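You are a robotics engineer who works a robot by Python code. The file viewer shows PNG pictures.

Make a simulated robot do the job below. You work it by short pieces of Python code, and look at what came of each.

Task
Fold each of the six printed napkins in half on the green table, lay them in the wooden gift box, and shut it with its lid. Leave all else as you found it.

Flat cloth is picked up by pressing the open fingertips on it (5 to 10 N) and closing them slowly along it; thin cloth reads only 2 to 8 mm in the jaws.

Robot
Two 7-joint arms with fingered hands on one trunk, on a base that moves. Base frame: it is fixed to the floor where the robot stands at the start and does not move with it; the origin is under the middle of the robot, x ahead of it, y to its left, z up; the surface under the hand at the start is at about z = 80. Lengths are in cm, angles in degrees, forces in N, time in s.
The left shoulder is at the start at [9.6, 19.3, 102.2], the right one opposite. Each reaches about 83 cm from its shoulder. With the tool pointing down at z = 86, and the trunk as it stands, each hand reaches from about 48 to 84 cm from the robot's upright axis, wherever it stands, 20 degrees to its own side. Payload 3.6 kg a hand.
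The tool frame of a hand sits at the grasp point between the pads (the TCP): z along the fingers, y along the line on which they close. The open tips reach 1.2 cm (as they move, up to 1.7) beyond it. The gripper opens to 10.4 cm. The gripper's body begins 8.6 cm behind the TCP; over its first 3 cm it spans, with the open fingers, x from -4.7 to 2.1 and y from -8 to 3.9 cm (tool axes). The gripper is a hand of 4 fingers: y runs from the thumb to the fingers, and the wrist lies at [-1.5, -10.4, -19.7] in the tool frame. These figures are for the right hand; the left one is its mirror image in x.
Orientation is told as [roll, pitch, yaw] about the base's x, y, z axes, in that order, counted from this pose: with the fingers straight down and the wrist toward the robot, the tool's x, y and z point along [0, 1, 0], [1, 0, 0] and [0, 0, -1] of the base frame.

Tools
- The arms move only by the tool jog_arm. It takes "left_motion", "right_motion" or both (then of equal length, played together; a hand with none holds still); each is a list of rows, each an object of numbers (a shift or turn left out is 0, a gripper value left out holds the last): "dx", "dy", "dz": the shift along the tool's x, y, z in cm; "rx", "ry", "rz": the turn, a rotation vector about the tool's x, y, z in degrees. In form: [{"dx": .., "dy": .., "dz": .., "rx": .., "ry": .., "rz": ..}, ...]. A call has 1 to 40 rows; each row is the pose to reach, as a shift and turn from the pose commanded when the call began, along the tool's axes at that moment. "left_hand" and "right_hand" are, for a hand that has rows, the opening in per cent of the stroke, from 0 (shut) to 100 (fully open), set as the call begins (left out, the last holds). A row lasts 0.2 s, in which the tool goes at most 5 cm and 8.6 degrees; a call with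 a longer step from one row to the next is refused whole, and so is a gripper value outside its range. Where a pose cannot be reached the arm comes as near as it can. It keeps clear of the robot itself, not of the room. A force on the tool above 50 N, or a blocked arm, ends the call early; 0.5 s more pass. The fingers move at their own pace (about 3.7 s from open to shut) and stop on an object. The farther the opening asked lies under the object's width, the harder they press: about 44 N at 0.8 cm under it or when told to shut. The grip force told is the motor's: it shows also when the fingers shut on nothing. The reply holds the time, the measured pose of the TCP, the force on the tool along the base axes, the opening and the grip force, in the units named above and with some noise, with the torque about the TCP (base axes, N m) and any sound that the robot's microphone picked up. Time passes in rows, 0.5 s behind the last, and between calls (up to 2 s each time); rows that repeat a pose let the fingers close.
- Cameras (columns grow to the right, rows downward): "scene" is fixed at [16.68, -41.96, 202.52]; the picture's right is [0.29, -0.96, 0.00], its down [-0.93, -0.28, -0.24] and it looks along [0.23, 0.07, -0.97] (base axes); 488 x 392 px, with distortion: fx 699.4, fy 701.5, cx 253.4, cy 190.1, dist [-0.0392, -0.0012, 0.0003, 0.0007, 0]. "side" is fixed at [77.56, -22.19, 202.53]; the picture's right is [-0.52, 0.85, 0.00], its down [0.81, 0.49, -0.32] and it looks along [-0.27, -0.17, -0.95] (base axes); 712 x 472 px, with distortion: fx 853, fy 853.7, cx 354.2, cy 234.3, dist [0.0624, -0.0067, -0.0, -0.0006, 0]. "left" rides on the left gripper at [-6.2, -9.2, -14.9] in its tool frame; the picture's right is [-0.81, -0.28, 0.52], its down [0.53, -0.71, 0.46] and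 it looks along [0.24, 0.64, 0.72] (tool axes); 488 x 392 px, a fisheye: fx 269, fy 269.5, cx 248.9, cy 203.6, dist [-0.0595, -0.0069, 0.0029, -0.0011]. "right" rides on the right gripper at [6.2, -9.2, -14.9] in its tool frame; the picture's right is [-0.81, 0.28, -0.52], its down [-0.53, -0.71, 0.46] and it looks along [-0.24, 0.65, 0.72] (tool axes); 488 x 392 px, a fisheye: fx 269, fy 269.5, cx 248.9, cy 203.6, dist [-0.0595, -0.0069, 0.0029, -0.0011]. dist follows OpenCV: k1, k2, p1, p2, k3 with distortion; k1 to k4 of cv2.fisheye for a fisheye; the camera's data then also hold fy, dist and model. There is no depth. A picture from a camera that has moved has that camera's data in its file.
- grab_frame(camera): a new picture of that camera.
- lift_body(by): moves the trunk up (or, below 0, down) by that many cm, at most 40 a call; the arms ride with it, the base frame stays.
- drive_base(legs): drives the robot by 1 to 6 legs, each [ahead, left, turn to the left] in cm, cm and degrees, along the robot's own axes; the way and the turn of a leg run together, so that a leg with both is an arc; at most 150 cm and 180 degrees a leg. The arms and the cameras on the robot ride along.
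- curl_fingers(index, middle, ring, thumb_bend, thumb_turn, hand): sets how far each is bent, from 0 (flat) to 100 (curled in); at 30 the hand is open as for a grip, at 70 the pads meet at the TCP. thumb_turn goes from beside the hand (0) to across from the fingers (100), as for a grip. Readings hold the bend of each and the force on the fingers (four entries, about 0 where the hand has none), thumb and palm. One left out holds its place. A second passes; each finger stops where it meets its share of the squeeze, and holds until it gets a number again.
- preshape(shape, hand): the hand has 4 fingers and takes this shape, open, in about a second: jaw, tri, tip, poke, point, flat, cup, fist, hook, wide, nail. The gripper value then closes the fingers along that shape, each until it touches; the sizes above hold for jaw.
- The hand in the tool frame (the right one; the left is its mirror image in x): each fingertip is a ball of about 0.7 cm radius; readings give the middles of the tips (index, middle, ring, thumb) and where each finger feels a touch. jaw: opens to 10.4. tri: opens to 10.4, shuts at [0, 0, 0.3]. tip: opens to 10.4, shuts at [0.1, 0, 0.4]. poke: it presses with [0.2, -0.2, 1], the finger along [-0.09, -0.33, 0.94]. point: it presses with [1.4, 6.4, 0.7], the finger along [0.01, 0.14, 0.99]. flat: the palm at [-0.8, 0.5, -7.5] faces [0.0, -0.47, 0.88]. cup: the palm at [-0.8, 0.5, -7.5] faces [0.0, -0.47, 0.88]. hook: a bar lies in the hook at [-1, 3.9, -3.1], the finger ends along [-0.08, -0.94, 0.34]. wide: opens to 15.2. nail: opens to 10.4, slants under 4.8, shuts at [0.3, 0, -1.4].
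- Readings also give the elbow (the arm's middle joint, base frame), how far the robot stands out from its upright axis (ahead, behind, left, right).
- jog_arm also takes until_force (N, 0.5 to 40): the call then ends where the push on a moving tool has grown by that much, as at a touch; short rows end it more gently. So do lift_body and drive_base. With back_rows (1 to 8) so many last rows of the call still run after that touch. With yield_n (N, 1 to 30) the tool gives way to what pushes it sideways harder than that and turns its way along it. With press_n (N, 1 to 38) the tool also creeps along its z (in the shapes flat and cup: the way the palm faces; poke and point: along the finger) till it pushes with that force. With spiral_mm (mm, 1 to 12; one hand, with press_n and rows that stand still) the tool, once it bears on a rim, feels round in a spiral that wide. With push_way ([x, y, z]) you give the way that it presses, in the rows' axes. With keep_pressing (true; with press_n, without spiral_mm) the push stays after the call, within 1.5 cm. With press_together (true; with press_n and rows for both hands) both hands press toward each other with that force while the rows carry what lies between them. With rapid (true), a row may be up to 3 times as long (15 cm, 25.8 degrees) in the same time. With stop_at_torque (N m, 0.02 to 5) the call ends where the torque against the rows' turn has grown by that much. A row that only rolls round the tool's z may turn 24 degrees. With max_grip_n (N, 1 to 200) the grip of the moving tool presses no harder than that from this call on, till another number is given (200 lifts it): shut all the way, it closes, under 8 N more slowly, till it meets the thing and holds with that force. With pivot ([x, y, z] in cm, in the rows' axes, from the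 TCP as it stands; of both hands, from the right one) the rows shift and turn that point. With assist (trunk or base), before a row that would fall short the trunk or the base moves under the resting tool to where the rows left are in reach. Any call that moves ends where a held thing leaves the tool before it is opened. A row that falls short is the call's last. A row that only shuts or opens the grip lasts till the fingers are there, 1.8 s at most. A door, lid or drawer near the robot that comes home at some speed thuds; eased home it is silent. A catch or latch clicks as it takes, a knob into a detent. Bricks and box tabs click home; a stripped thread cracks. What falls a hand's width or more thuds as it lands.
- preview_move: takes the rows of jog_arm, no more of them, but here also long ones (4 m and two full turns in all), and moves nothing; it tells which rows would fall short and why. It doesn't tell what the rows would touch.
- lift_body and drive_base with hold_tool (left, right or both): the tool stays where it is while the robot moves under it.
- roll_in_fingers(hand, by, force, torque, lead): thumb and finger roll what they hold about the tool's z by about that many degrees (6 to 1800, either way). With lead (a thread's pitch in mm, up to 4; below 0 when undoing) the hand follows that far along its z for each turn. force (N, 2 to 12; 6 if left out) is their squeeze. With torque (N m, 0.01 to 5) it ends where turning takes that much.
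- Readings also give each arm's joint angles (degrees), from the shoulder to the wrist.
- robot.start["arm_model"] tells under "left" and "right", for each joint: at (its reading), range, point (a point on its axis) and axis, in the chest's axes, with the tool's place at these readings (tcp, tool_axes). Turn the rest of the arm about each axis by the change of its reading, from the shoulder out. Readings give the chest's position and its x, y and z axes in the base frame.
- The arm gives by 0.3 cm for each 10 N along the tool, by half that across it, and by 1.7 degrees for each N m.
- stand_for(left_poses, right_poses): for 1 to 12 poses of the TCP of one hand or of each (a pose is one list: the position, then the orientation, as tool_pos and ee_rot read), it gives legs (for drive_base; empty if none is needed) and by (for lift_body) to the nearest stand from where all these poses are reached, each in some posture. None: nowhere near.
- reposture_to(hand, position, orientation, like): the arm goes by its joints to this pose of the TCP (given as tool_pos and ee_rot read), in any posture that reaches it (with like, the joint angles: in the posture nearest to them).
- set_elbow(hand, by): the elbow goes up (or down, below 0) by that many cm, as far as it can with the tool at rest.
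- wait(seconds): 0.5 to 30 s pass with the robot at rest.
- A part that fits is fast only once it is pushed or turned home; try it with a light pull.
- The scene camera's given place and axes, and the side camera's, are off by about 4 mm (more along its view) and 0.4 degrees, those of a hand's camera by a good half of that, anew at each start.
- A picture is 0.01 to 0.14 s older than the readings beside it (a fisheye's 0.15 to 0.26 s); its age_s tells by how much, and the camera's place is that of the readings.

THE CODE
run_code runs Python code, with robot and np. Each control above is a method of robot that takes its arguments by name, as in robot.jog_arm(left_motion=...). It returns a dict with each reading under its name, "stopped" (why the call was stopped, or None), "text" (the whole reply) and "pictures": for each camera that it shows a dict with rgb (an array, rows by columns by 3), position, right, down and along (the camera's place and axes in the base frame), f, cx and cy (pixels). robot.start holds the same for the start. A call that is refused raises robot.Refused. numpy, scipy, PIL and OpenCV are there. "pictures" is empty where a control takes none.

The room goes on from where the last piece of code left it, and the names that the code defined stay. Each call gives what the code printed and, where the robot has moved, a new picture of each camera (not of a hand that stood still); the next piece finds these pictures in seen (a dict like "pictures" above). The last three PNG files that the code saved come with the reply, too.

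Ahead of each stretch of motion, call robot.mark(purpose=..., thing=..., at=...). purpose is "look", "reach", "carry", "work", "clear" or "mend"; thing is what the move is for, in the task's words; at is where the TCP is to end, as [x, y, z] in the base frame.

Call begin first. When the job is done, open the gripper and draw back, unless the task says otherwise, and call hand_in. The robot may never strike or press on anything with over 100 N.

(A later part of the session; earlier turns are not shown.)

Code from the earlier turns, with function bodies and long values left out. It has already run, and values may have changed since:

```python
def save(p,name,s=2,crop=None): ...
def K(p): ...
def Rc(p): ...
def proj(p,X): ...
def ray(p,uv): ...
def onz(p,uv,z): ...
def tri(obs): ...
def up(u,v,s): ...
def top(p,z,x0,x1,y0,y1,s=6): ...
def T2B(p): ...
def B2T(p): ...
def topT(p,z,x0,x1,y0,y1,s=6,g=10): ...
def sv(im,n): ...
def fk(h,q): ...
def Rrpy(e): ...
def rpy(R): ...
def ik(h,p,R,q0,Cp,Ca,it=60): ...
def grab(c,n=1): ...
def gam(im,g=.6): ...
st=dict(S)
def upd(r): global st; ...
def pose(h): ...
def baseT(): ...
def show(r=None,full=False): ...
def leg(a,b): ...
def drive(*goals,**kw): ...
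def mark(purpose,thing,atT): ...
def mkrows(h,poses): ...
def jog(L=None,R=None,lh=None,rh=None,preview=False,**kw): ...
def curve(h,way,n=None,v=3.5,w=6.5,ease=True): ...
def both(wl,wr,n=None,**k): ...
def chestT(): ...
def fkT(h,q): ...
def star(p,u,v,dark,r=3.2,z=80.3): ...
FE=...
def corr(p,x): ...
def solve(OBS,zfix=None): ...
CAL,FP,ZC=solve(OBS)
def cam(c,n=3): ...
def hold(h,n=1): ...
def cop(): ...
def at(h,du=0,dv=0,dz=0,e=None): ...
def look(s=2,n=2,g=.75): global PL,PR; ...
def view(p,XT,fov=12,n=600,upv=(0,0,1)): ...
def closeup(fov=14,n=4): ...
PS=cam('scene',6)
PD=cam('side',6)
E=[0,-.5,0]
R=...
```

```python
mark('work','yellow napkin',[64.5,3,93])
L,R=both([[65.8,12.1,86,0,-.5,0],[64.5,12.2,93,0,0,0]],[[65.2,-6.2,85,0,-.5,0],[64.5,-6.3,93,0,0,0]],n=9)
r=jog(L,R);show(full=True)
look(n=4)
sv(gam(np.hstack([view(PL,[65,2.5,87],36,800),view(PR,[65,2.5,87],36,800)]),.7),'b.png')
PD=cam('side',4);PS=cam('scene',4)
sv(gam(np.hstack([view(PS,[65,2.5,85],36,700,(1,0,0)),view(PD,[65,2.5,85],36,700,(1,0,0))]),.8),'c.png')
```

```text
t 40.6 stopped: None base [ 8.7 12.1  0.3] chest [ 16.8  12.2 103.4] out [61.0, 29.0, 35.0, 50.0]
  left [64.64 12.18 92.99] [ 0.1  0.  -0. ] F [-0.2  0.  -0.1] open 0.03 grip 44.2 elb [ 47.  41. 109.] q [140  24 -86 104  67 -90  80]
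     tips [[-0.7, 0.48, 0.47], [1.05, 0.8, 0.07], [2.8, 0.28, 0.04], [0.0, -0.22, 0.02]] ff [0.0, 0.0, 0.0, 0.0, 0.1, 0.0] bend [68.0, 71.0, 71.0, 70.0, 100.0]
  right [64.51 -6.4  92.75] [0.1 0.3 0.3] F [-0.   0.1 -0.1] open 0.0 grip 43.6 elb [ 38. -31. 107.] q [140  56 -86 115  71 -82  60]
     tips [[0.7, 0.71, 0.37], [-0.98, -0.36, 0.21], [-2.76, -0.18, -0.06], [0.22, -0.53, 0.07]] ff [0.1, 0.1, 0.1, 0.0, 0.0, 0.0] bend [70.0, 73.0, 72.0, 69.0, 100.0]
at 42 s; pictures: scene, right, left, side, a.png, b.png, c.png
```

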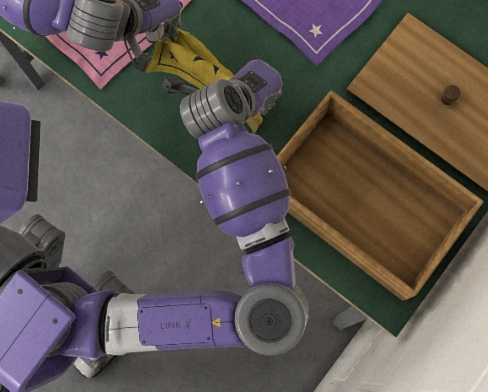

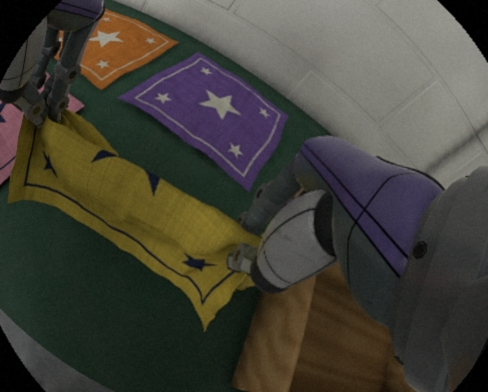

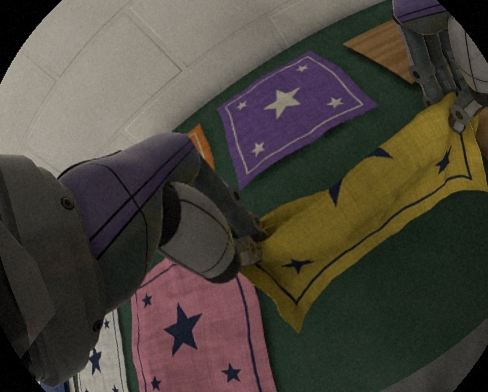

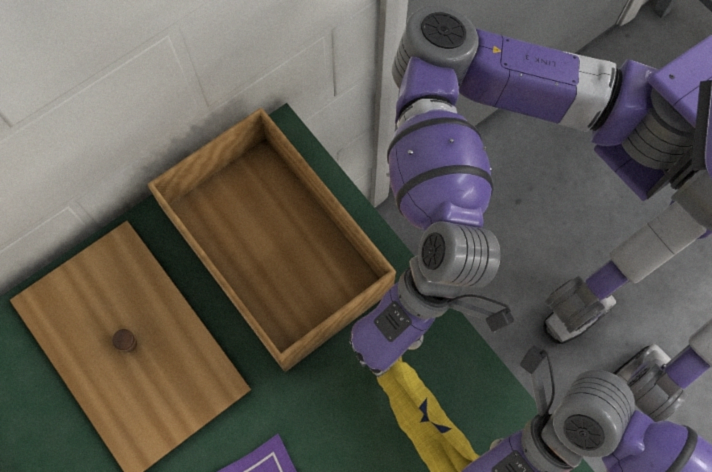

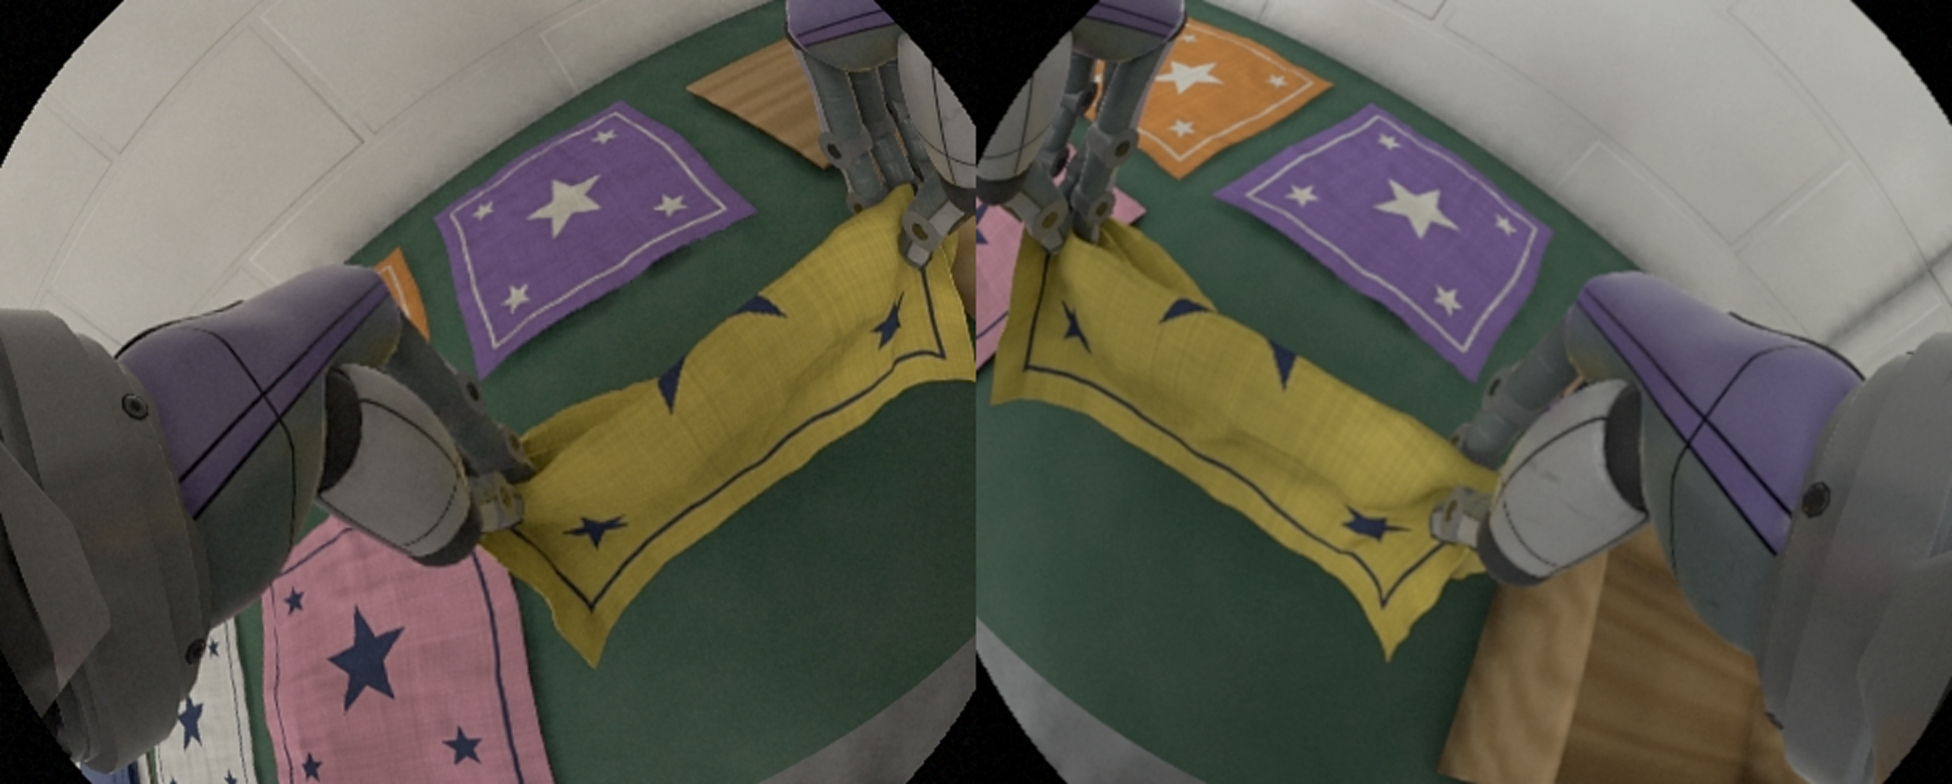

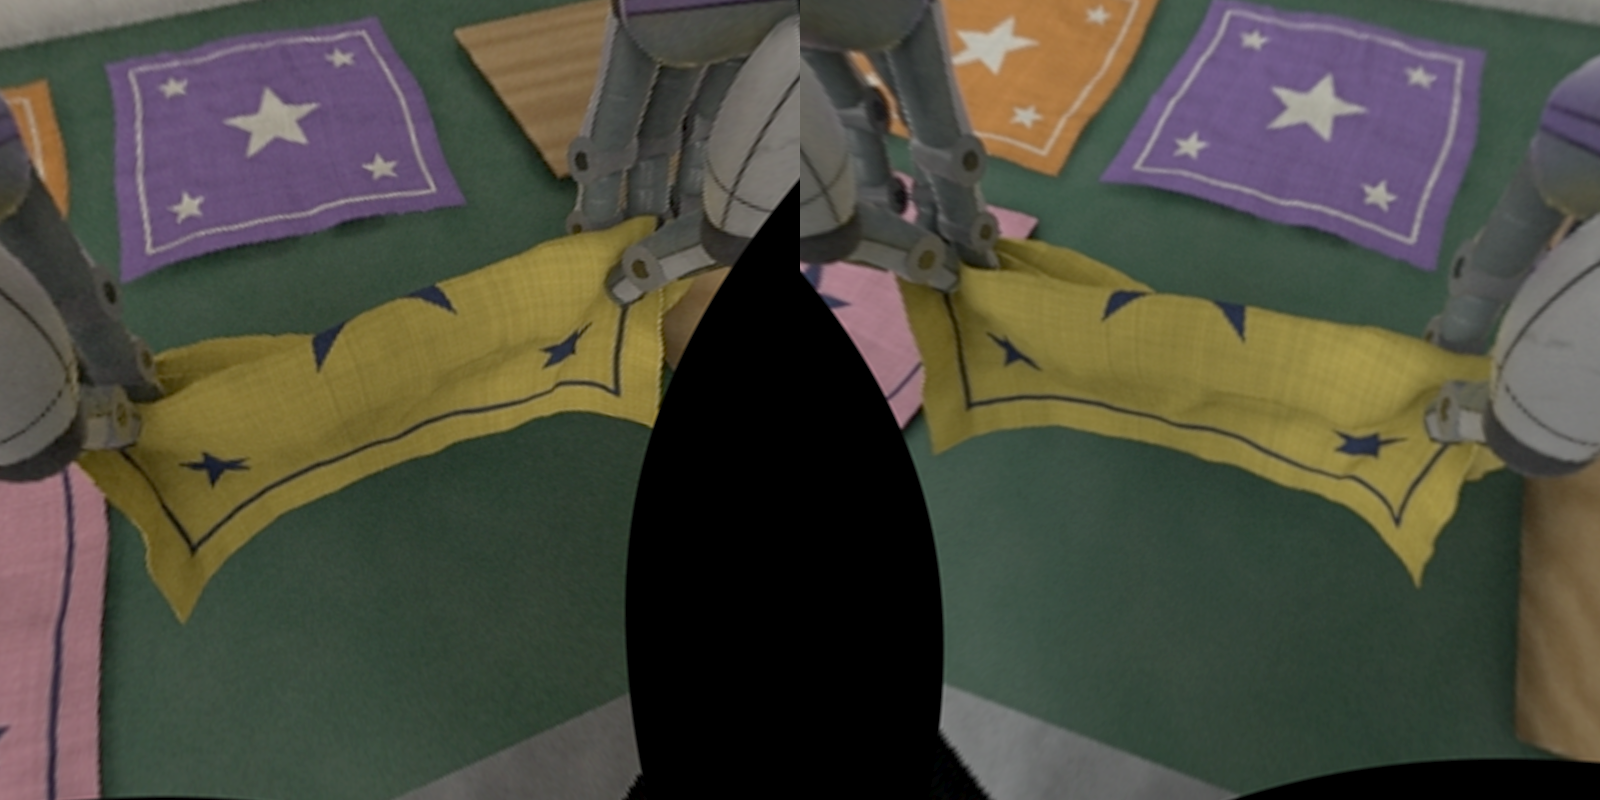

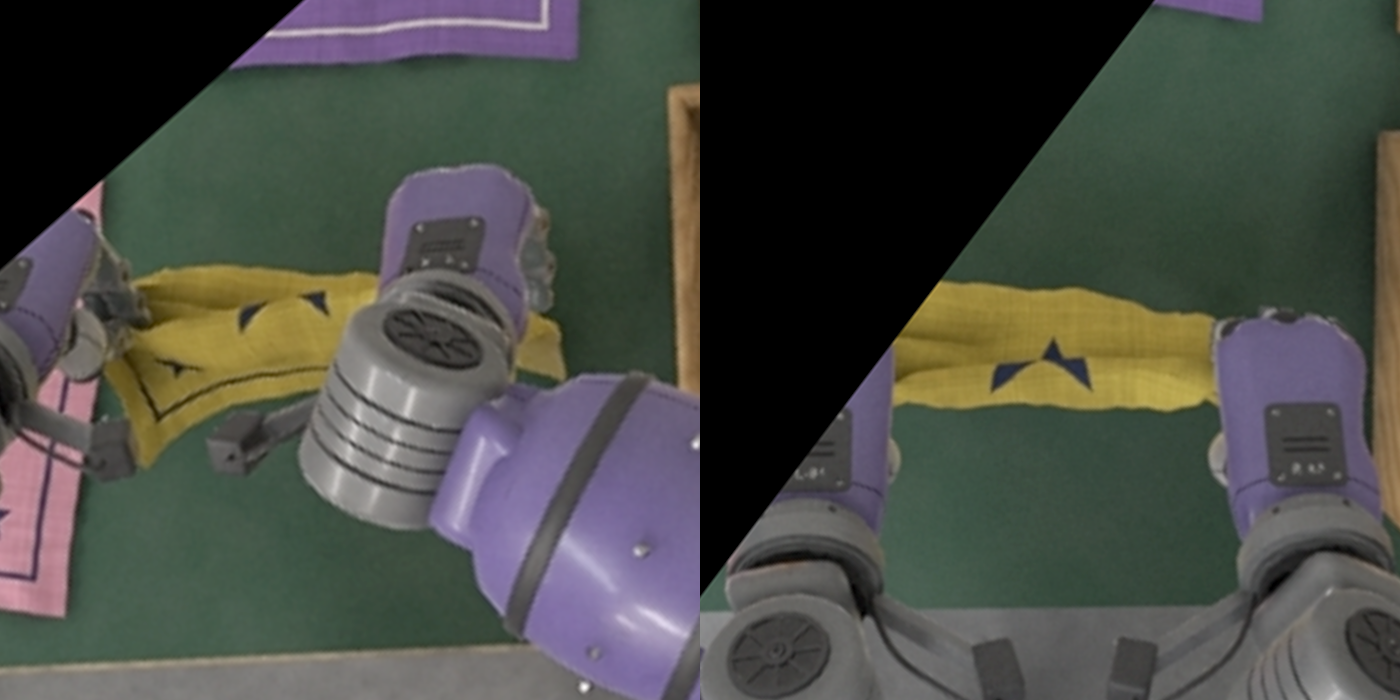

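```python
def triT(*obs):
    X,e=tri(obs);return B2T(X).round(1),e
print(triT((PL,up(597,667,2)),(PR,up(17,405,2))))
def drape(u1,z1,pit,n=14,zt=80.3):
    out=[]
    for h in('left','right'):
        p,Ra=pose(h);e0=rpy(Ra);t=np.arange(1,n+1)/n;t=t-.5*np.sin(2*np.pi*t)/(2*np.pi)
        a=t*np.pi/2
        fu=.5*np.sin(a)+.5*t;fz=.5*(1-np.cos(a))+.5*t
        out.append([(np.array([p[0]+(u1-p[0])*x,p[1],p[2]+(z1-p[2])*z]),Rrpy(e0*(1-s)+np.array([0,pit,0])*s)) for x,z,s in zip(fu,fz,t)])
    return out
L,R=drape(75.5,82.3,18)
print(jog(L,R,preview=True)['text'][:200])
mark('work','yellow napkin',[75.5,3,82.3])
r=jog(L,R);show()
look(n=3)
def tops(u0,u1,v0,v1,z=80.6,s=14,cs=('scene','side','left','right'),name='c.png'):
    sv(gam(np.hstack([topT(cam(c),z,u0,u1,v0,v1,s,5) for c in cs]),.85),name)
tops(52,84,-13,19)
```

```text
(array([59.6, 13.9, 84.7]), [array([-0.4, -0.7]), array([-0.4,  0.6])])
every row is in reach
left fingertips at the last pose, as now bent (base frame): [[74.9, -16.4, 81.6], [75.9, -14.9, 81.9], [76.0, -13.1, 82.2], [74.6, -15.6, 82.3]]
right fingertips at the last pose
t 44.8 stopped: None base [ 8.7 12.1  0.3] chest [ 16.7  12.2 103.7] out [73.0, 29.0, 27.0, 41.0]
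  left [75.41 12.17 82.28] [-0.1 17.9 -0. ] F [0.  0.4 0.4] open 0.03 grip 43.5 elb [ 50.  33. 103.] q [127   7 -87  54  75 -80  47]
  right [75.54 -6.43 82.4 ] [-0.1 17.5  0. ] F [-0.3  0.5 -0.1] open 0.0 grip 44.7 elb [ 46. -22. 103.] q [128  34 -88  68  79 -76  35]
at 45 s; pictures: scene, right, left, side, a.png, c.png
```

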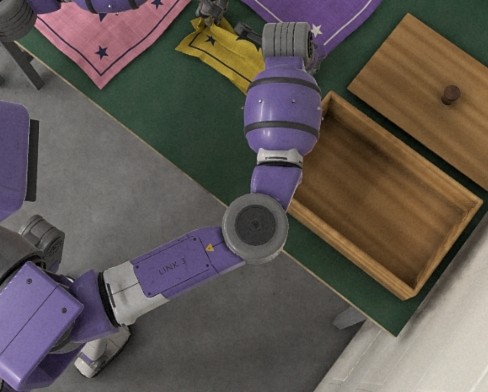

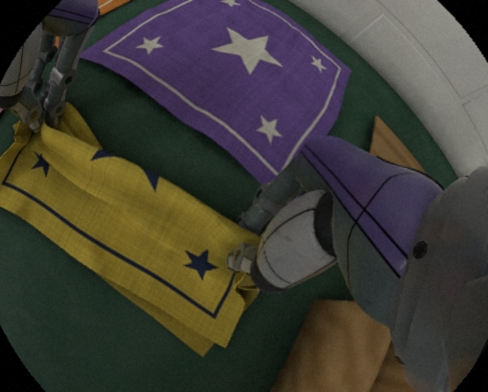

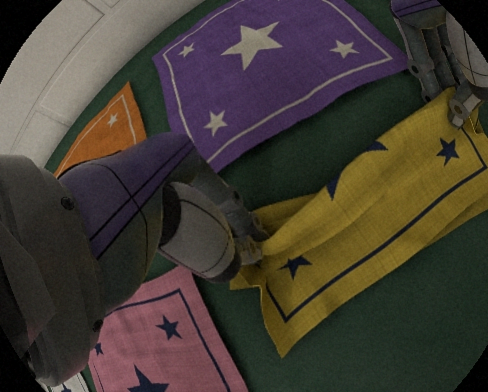

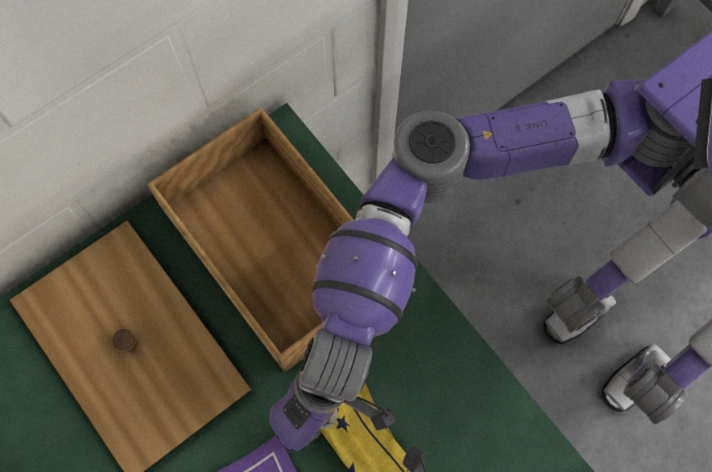

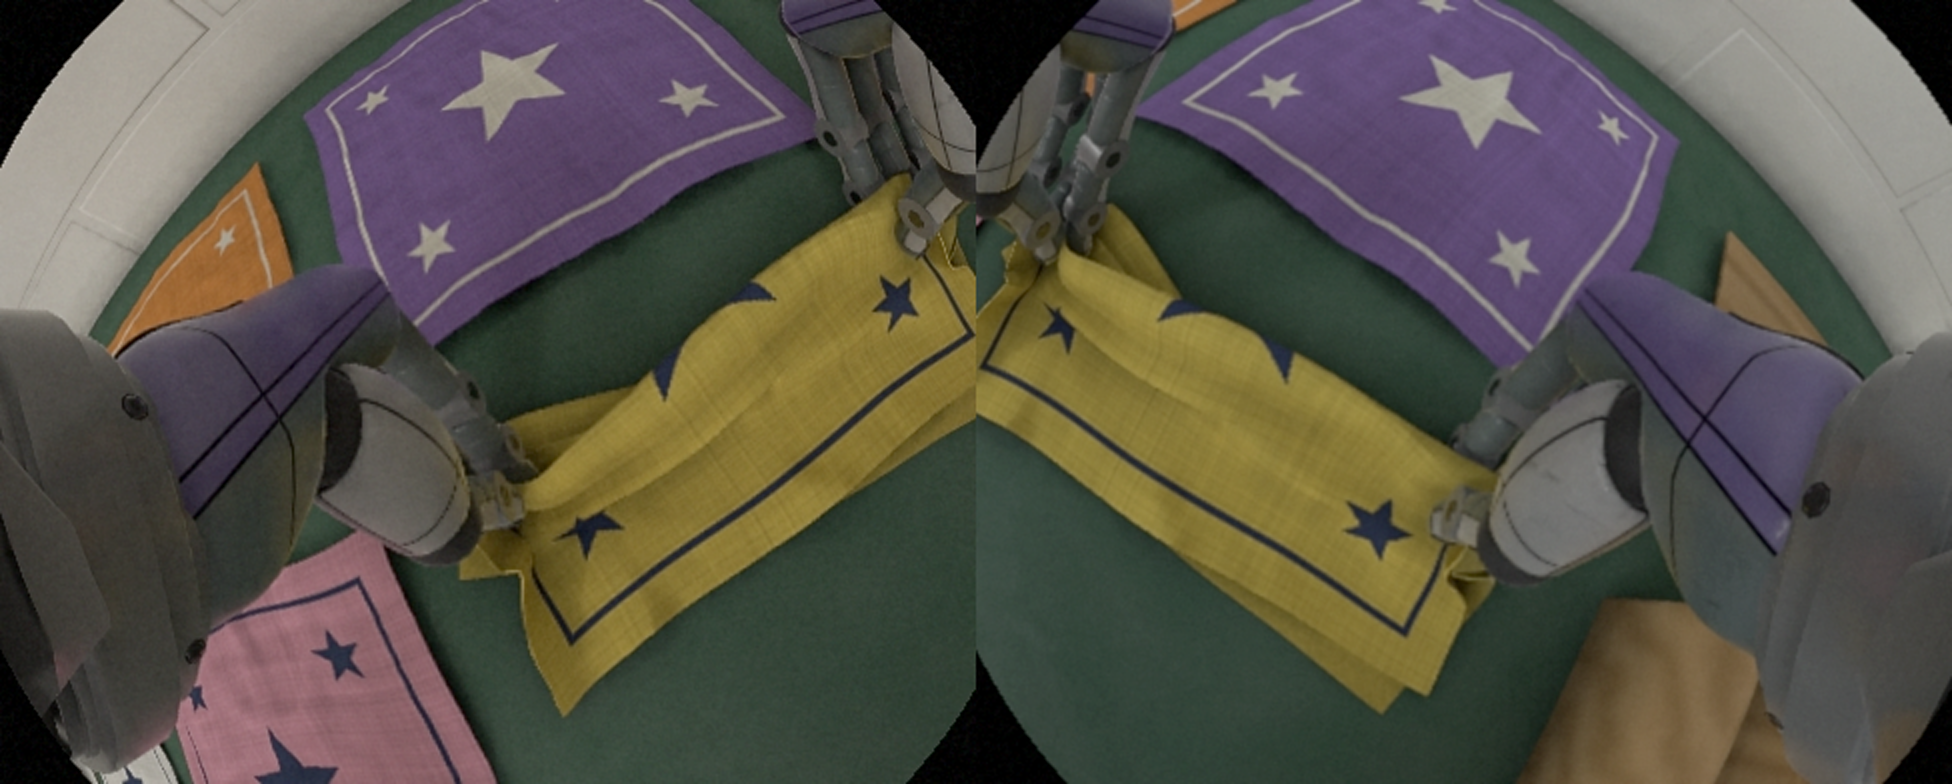

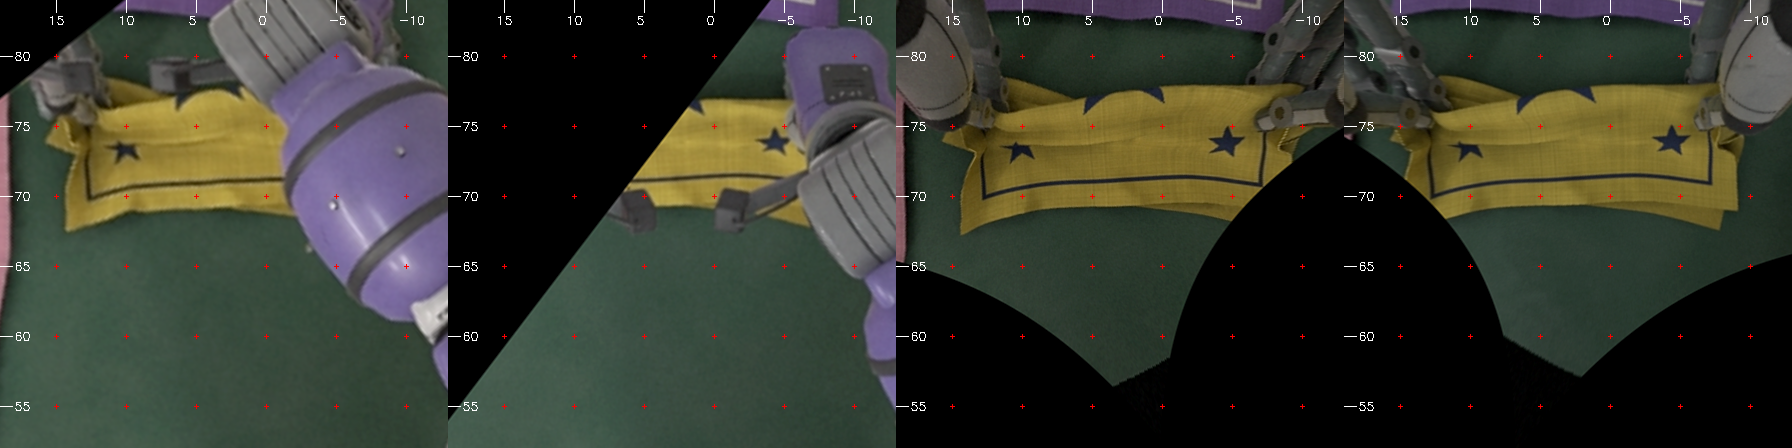

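```python
mark('clear','yellow napkin',[77,3,90])
def rel(h,du,dz,pit): 
    p,_=pose(h);return (p+[du,0,dz],Rrpy([0,pit,0]))
seq=[(.1,0,17),(.5,.1,15),(1,.2,12),(1.5,.3,9),(2,.5,6),(2.4,.8,4),(2.7,1.4,2),(2.7,3,0),(2,5.5,0),(1.2,7.5,0)]
r=jog([rel('left',*s) for s in seq],[rel('right',*s) for s in seq],lh=55,rh=55);show()
look(n=3);tops(56,88,-13,19)
```

```text
t 47.3 stopped: None base [ 8.7 12.1  0.3] chest [ 16.8  12.2 103.6] out [75.0, 29.0, 31.0, 44.0]
  left [76.66 12.22 89.81] [ 0.1  0.2 -0. ] F [-0.3  0.8  0. ] open 5.74 grip 0.1 elb [ 49.  37. 107.] q [134  14 -88  73  64 -76  61]
  right [76.81 -6.5  89.91] [ 0.2  0.3 -0.1] F [ 0.2  0.2 -0.2] open 5.8 grip 0.0 elb [ 44. -25. 106.] q [133  42 -87  84  69 -71  46]
at 47 s; pictures: scene, right, left, side, a.png, c.png
```

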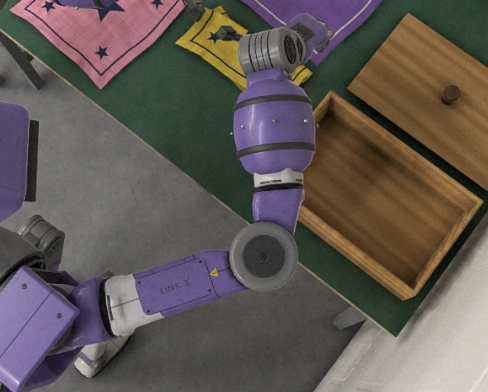

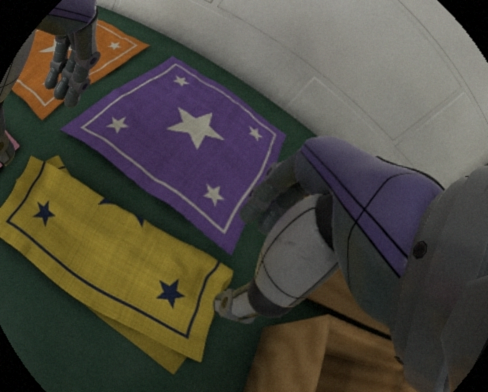

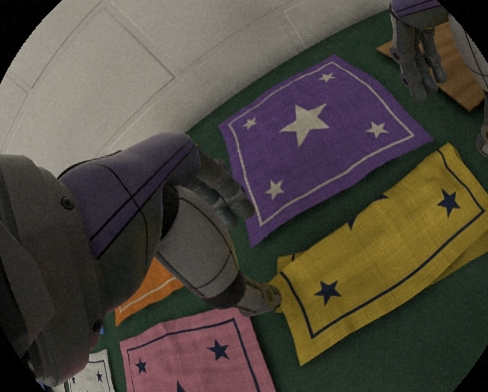

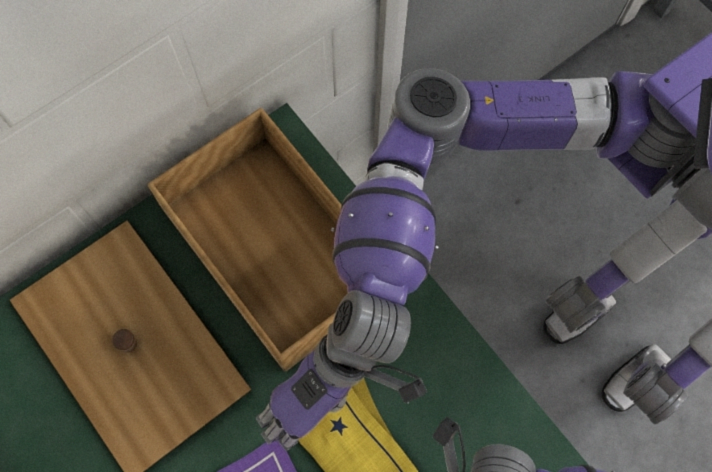

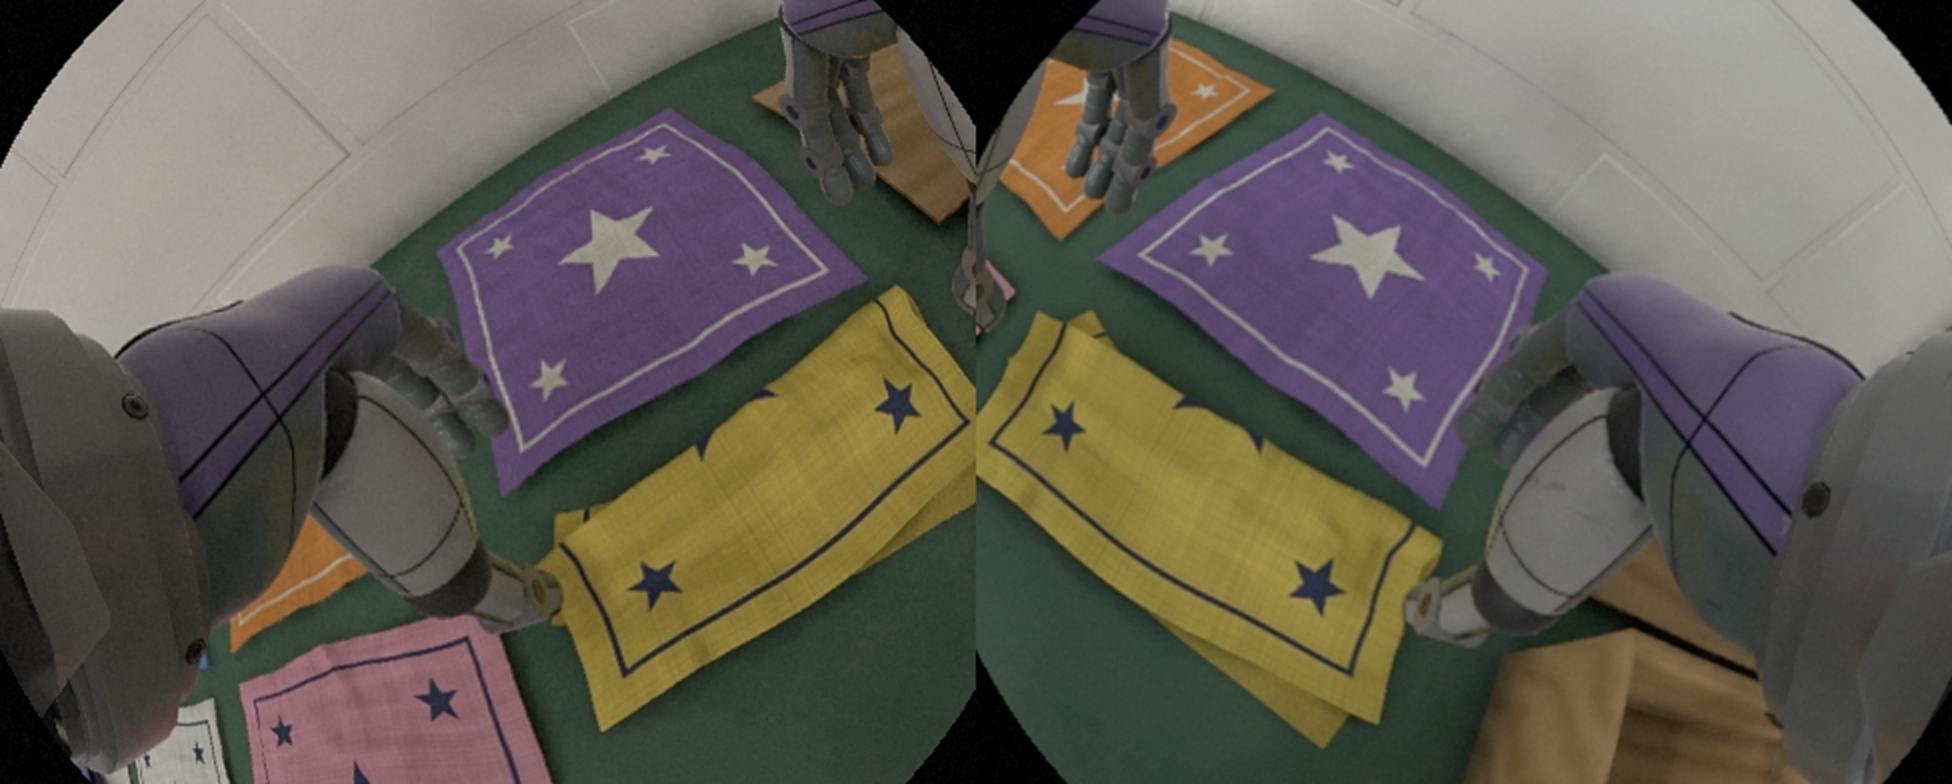

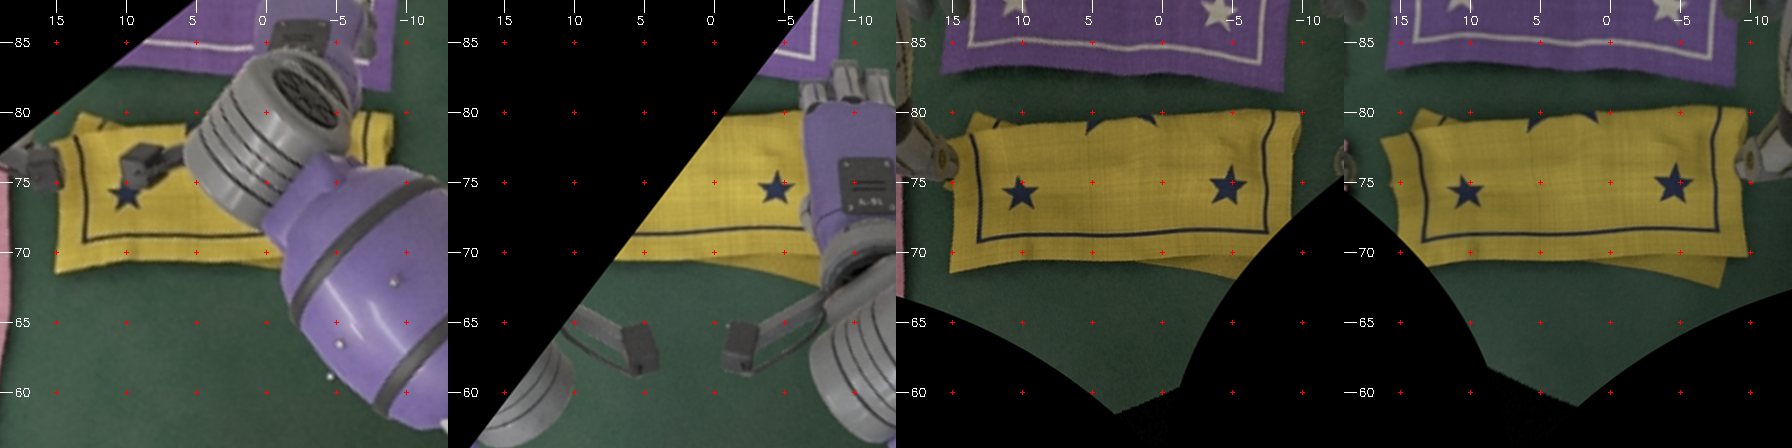

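```python
mark('reach','pink napkin',[66.2,31.4,90])
r=drive([9,31.5,0]);show()
look(n=4)
for nm,p in(('L',PL),('R',PR)):
    print(nm,{k:(np.round(star(p,*FP[k],FE[k][2],z=80.5),2).tolist() if star(p,*FP[k],FE[k][2],z=80.5) else None) for k in('k1','k2','k3','k4','o1','o2','o3','o4')})
sv(gam(np.hstack([view(PL,[74,8,80.5],26,800),view(cam('side',5),[74,3,80.5],30,800,(1,0,0))]),.7),'b.png')
sv(gam(np.hstack([topT(p,80.5,50,112,-14,78,10,5) for p in(PL,PR)]),.8),'c.png')
```

```text
t 49.8 stopped: None base [ 9.3 31.6  0.5] chest [ 17.1  31.6 103.6] out [75.0, 29.0, 31.0, 44.0]
  left [76.99 31.5  89.77] [ 0.1  0.3 -0.1] F [-0.2  0.7 -0.3] open 5.74 grip 0.0 elb [ 49.  56. 107.] q [134  14 -89  73  64 -76  61]
  right [77.04 12.87 89.83] [ 0.2  0.4 -0.2] F [ 0.1  0.1 -0.1] open 5.8 grip 0.0 elb [ 44.  -6. 106.] q [133  42 -87  84  69 -71  46]
L {'k1': [74.05, 38.23, 2.94], 'k2': [73.17, 23.62, 2.87], 'k3': None, 'k4': None, 'o1': None, 'o2': [102.17, 24.15, 2.77], 'o3': None, 'o4': [87.76, 24.37, 2.75]}
R {'k1': None, 'k2': [73.26, 23.67, 2.88], 'k3': None, 'k4': None, 'o1': [102.35, 38.81, 2.81], 'o2': [102.45, 24.22, 2.88], 'o3': [87.15, 38.56, 0.6], 'o4': [87.93, 24.4, 2.85]}
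at 50 s; pictures: scene, right, left, side, a.png, b.png, c.png
```

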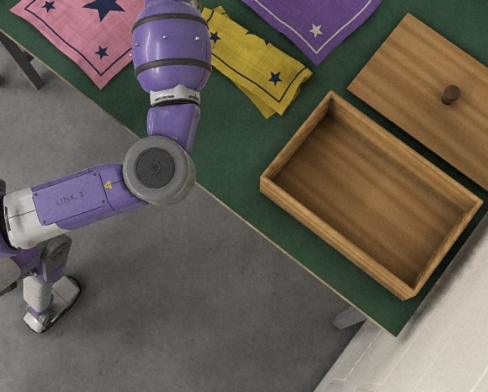

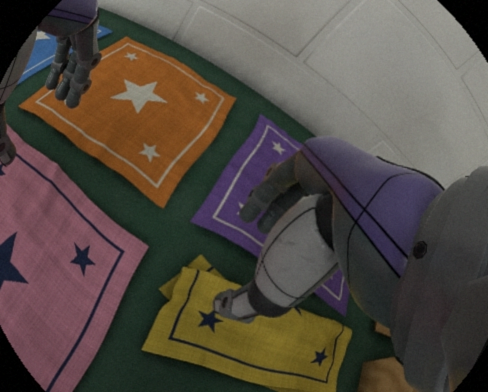

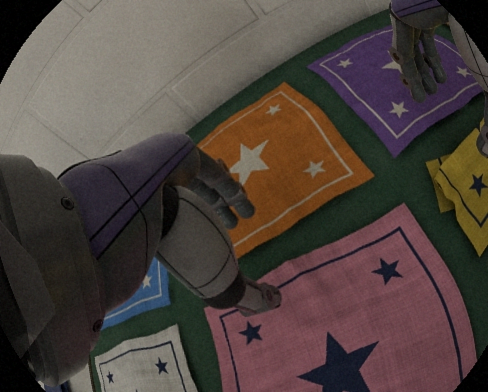

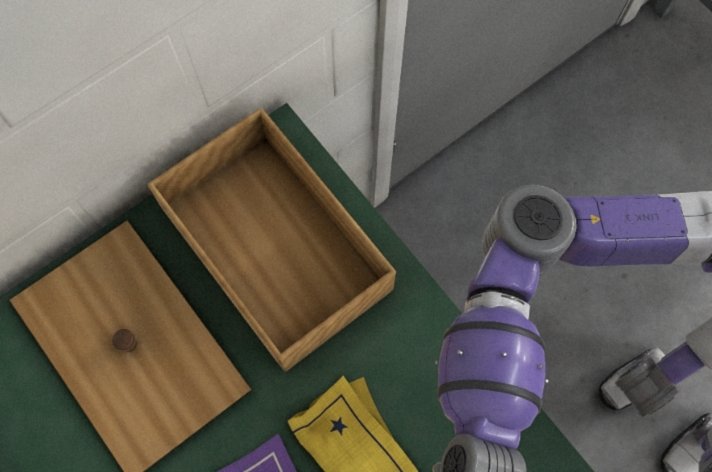

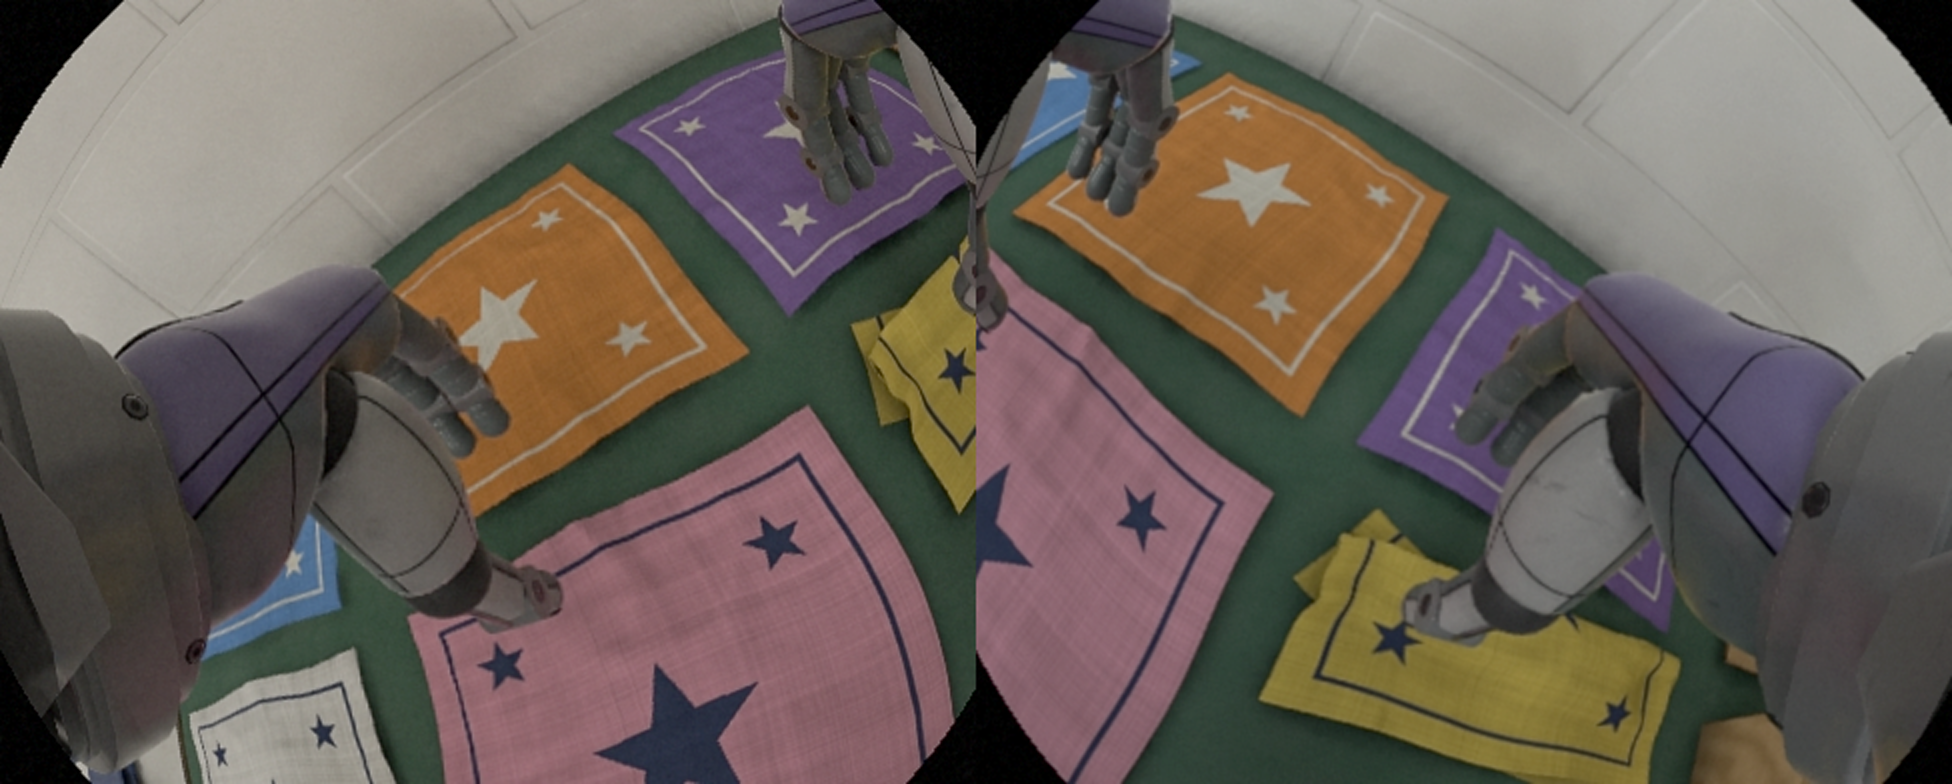

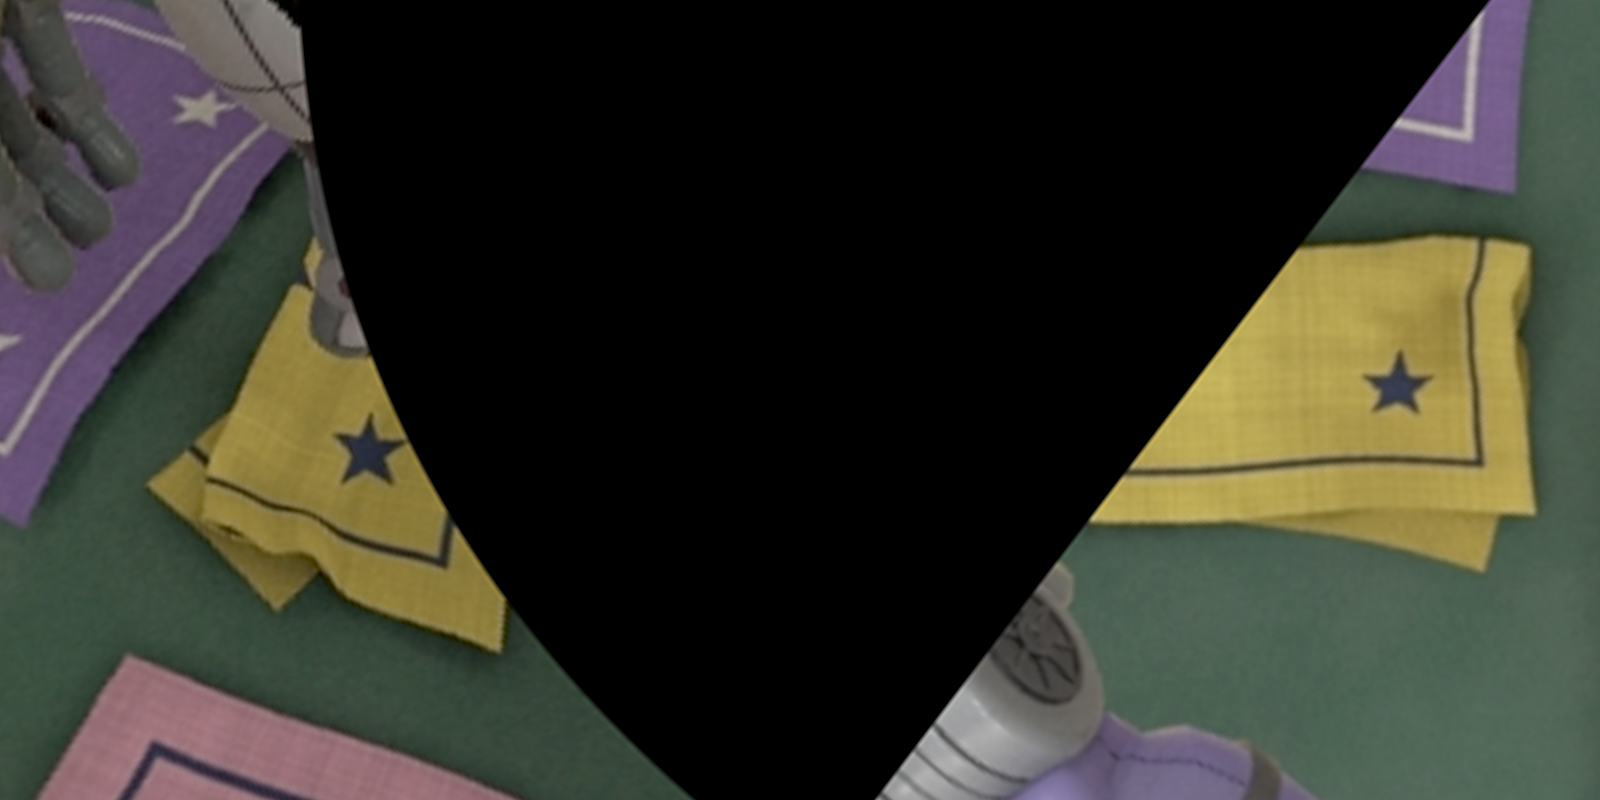

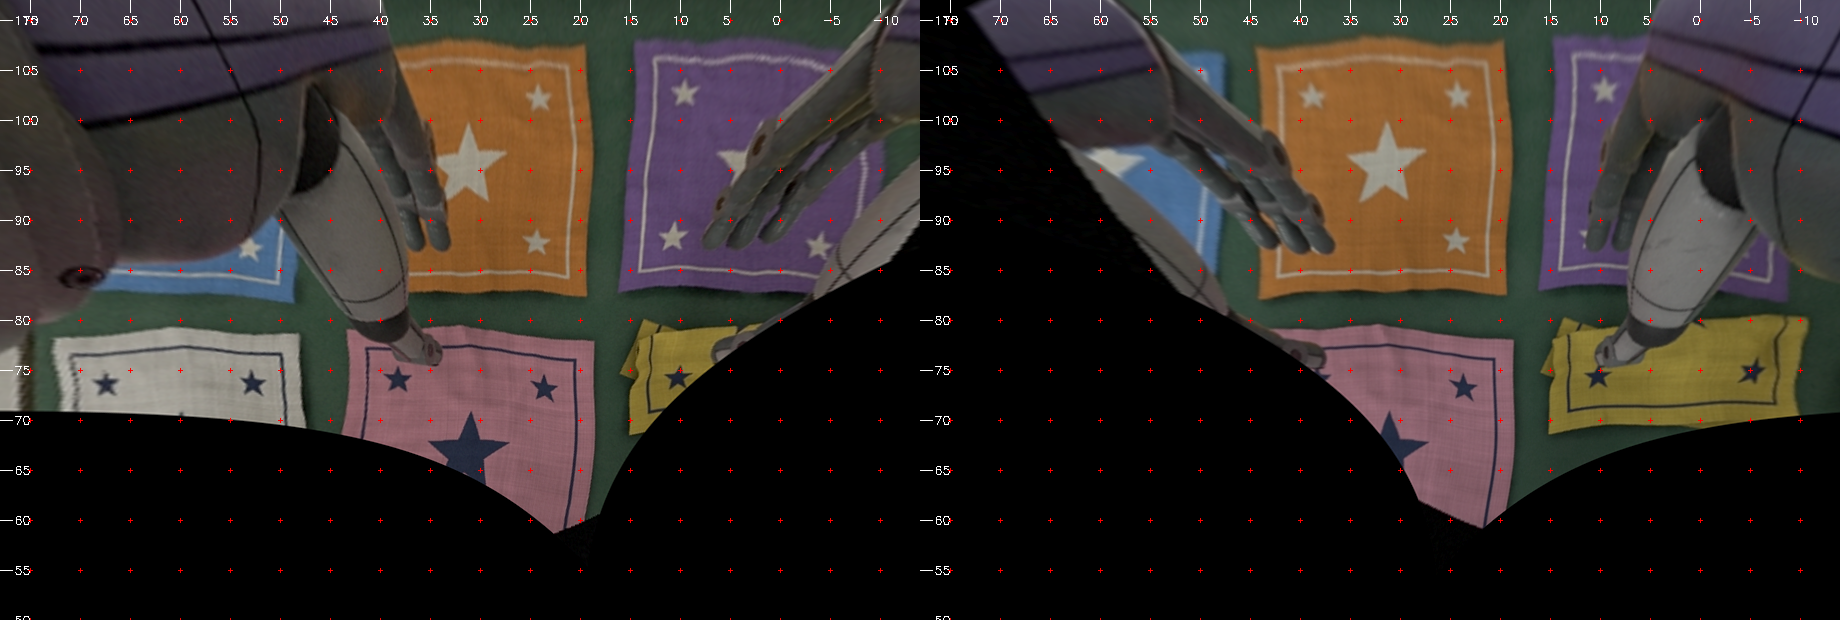

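```python
def approach(gl,gr,yaw,op,name,via=None,pit=-.5,zpre=81.75):
    mark('reach',name,[(gl[0]+gr[0])/2,(gl[1]+gr[1])/2,81.2])
    W=[]
    for h,g in(('left',gl),('right',gr)):
        p=pose(h)[0];d=np.array(g)-p[:2];D=np.linalg.norm(d)
        w=[]
        if D>3 and p[2]>85.5: w.append([*(np.array(g)-d/D*min(1.2,D/3)),84.8,0,pit,yaw])
        W.append(w+[[*g,zpre,0,pit,yaw]])
    L,R=both(*W)
    return jog(L,R,lh=op,rh=op)
def press(F=5,n=4): return jog(hold('left',n),hold('right',n),press_n=F)
def shut(F=5,n=6):
    for i in range(3):
        r=jog(hold('left',n),hold('right',n),lh=0,rh=0,press_n=F)
        if not r['stopped'] and min(st['left_gripper_force'],st['right_gripper_force'])>20: break
        print('again:',r['stopped'],st['left_opening'],st['right_opening'],st['left_gripper_force'],st['right_gripper_force']);n=3
    return r
approach([66.6,40.8],[65.7,22.4],-3,58,'pink napkin');show()
mark('work','pink napkin',[66.1,31.6,81.2])
press();show(full=True);cop()
look(n=2);tops(50,82,15,47,z=80.4,cs=('scene','left','right'))
```

```text
t 51.9 stopped: None base [ 9.3 31.7  0.5] chest [ 17.   31.6 103.6] out [64.0, 29.0, 44.0, 43.0]
  left [66.56 40.78 81.81] [ 0.1 -0.7 -2.9] F [-0.1  0.7 -0.5] open 5.94 grip 0.1 elb [ 44.  69. 102.] q [127  41 -92 112  53 -76  74]
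  right [65.63 22.4  81.72] [-0.1 -0.5 -2.7] F [-0.   0.1  0.1] open 6.09 grip 0.2 elb [ 45.  -6. 102.] q [127  40 -92 115  52 -81  81]
t 52.9 stopped: None base [ 9.3 31.7  0.5] chest [ 17.   31.6 103.6] out [64.0, 29.0, 44.0, 43.0]
  left [66.61 40.77 81.22] [ 0.1 -0.7 -2.8] F [0.  0.8 5.1] open 5.97 grip 0.0 elb [ 44.  69. 102.] q [126  41 -92 112  53 -75  74]
     tips [[-0.53, 3.7, 0.43], [1.13, 3.76, 0.48], [2.66, 3.8, -0.02], [-0.02, -3.75, 0.32]] ff [0.0, 0.0, 0.0, 0.0, 0.6, 0.0] bend [47.0, 47.0, 47.0, 47.0, 100.0]
  right [65.66 22.43 81.21] [ 0.  -0.4 -2.8] F [ 0.4 -0.   6. ] open 6.09 grip 0.1 elb [ 45.  -6. 102.] q [126  40 -92 114  52 -81  81]
     tips [[0.59, 3.69, 0.35], [-1.05, 3.77, 0.37], [-2.77, 3.82, -0.06], [0.01, -3.84, 0.28]] ff [0.0, 0.0, 0.0, 0.0, 0.4, 0.0] bend [47.0, 47.0, 47.0, 47.0, 100.0]
  > left_touch: [-, -, -, [-0.34, -4.24, 1.17]]
   left Fz 5.1 T [-0.04  0.13 -0.03] centre of pressure u,v [-2.6 -0.8]
   right Fz 6.0 T [-0.    0.26  0.  ] centre of pressure u,v [-4.3 -0. ]
at 53 s; pictures: scene, right, left, side, a.png, c.png
```

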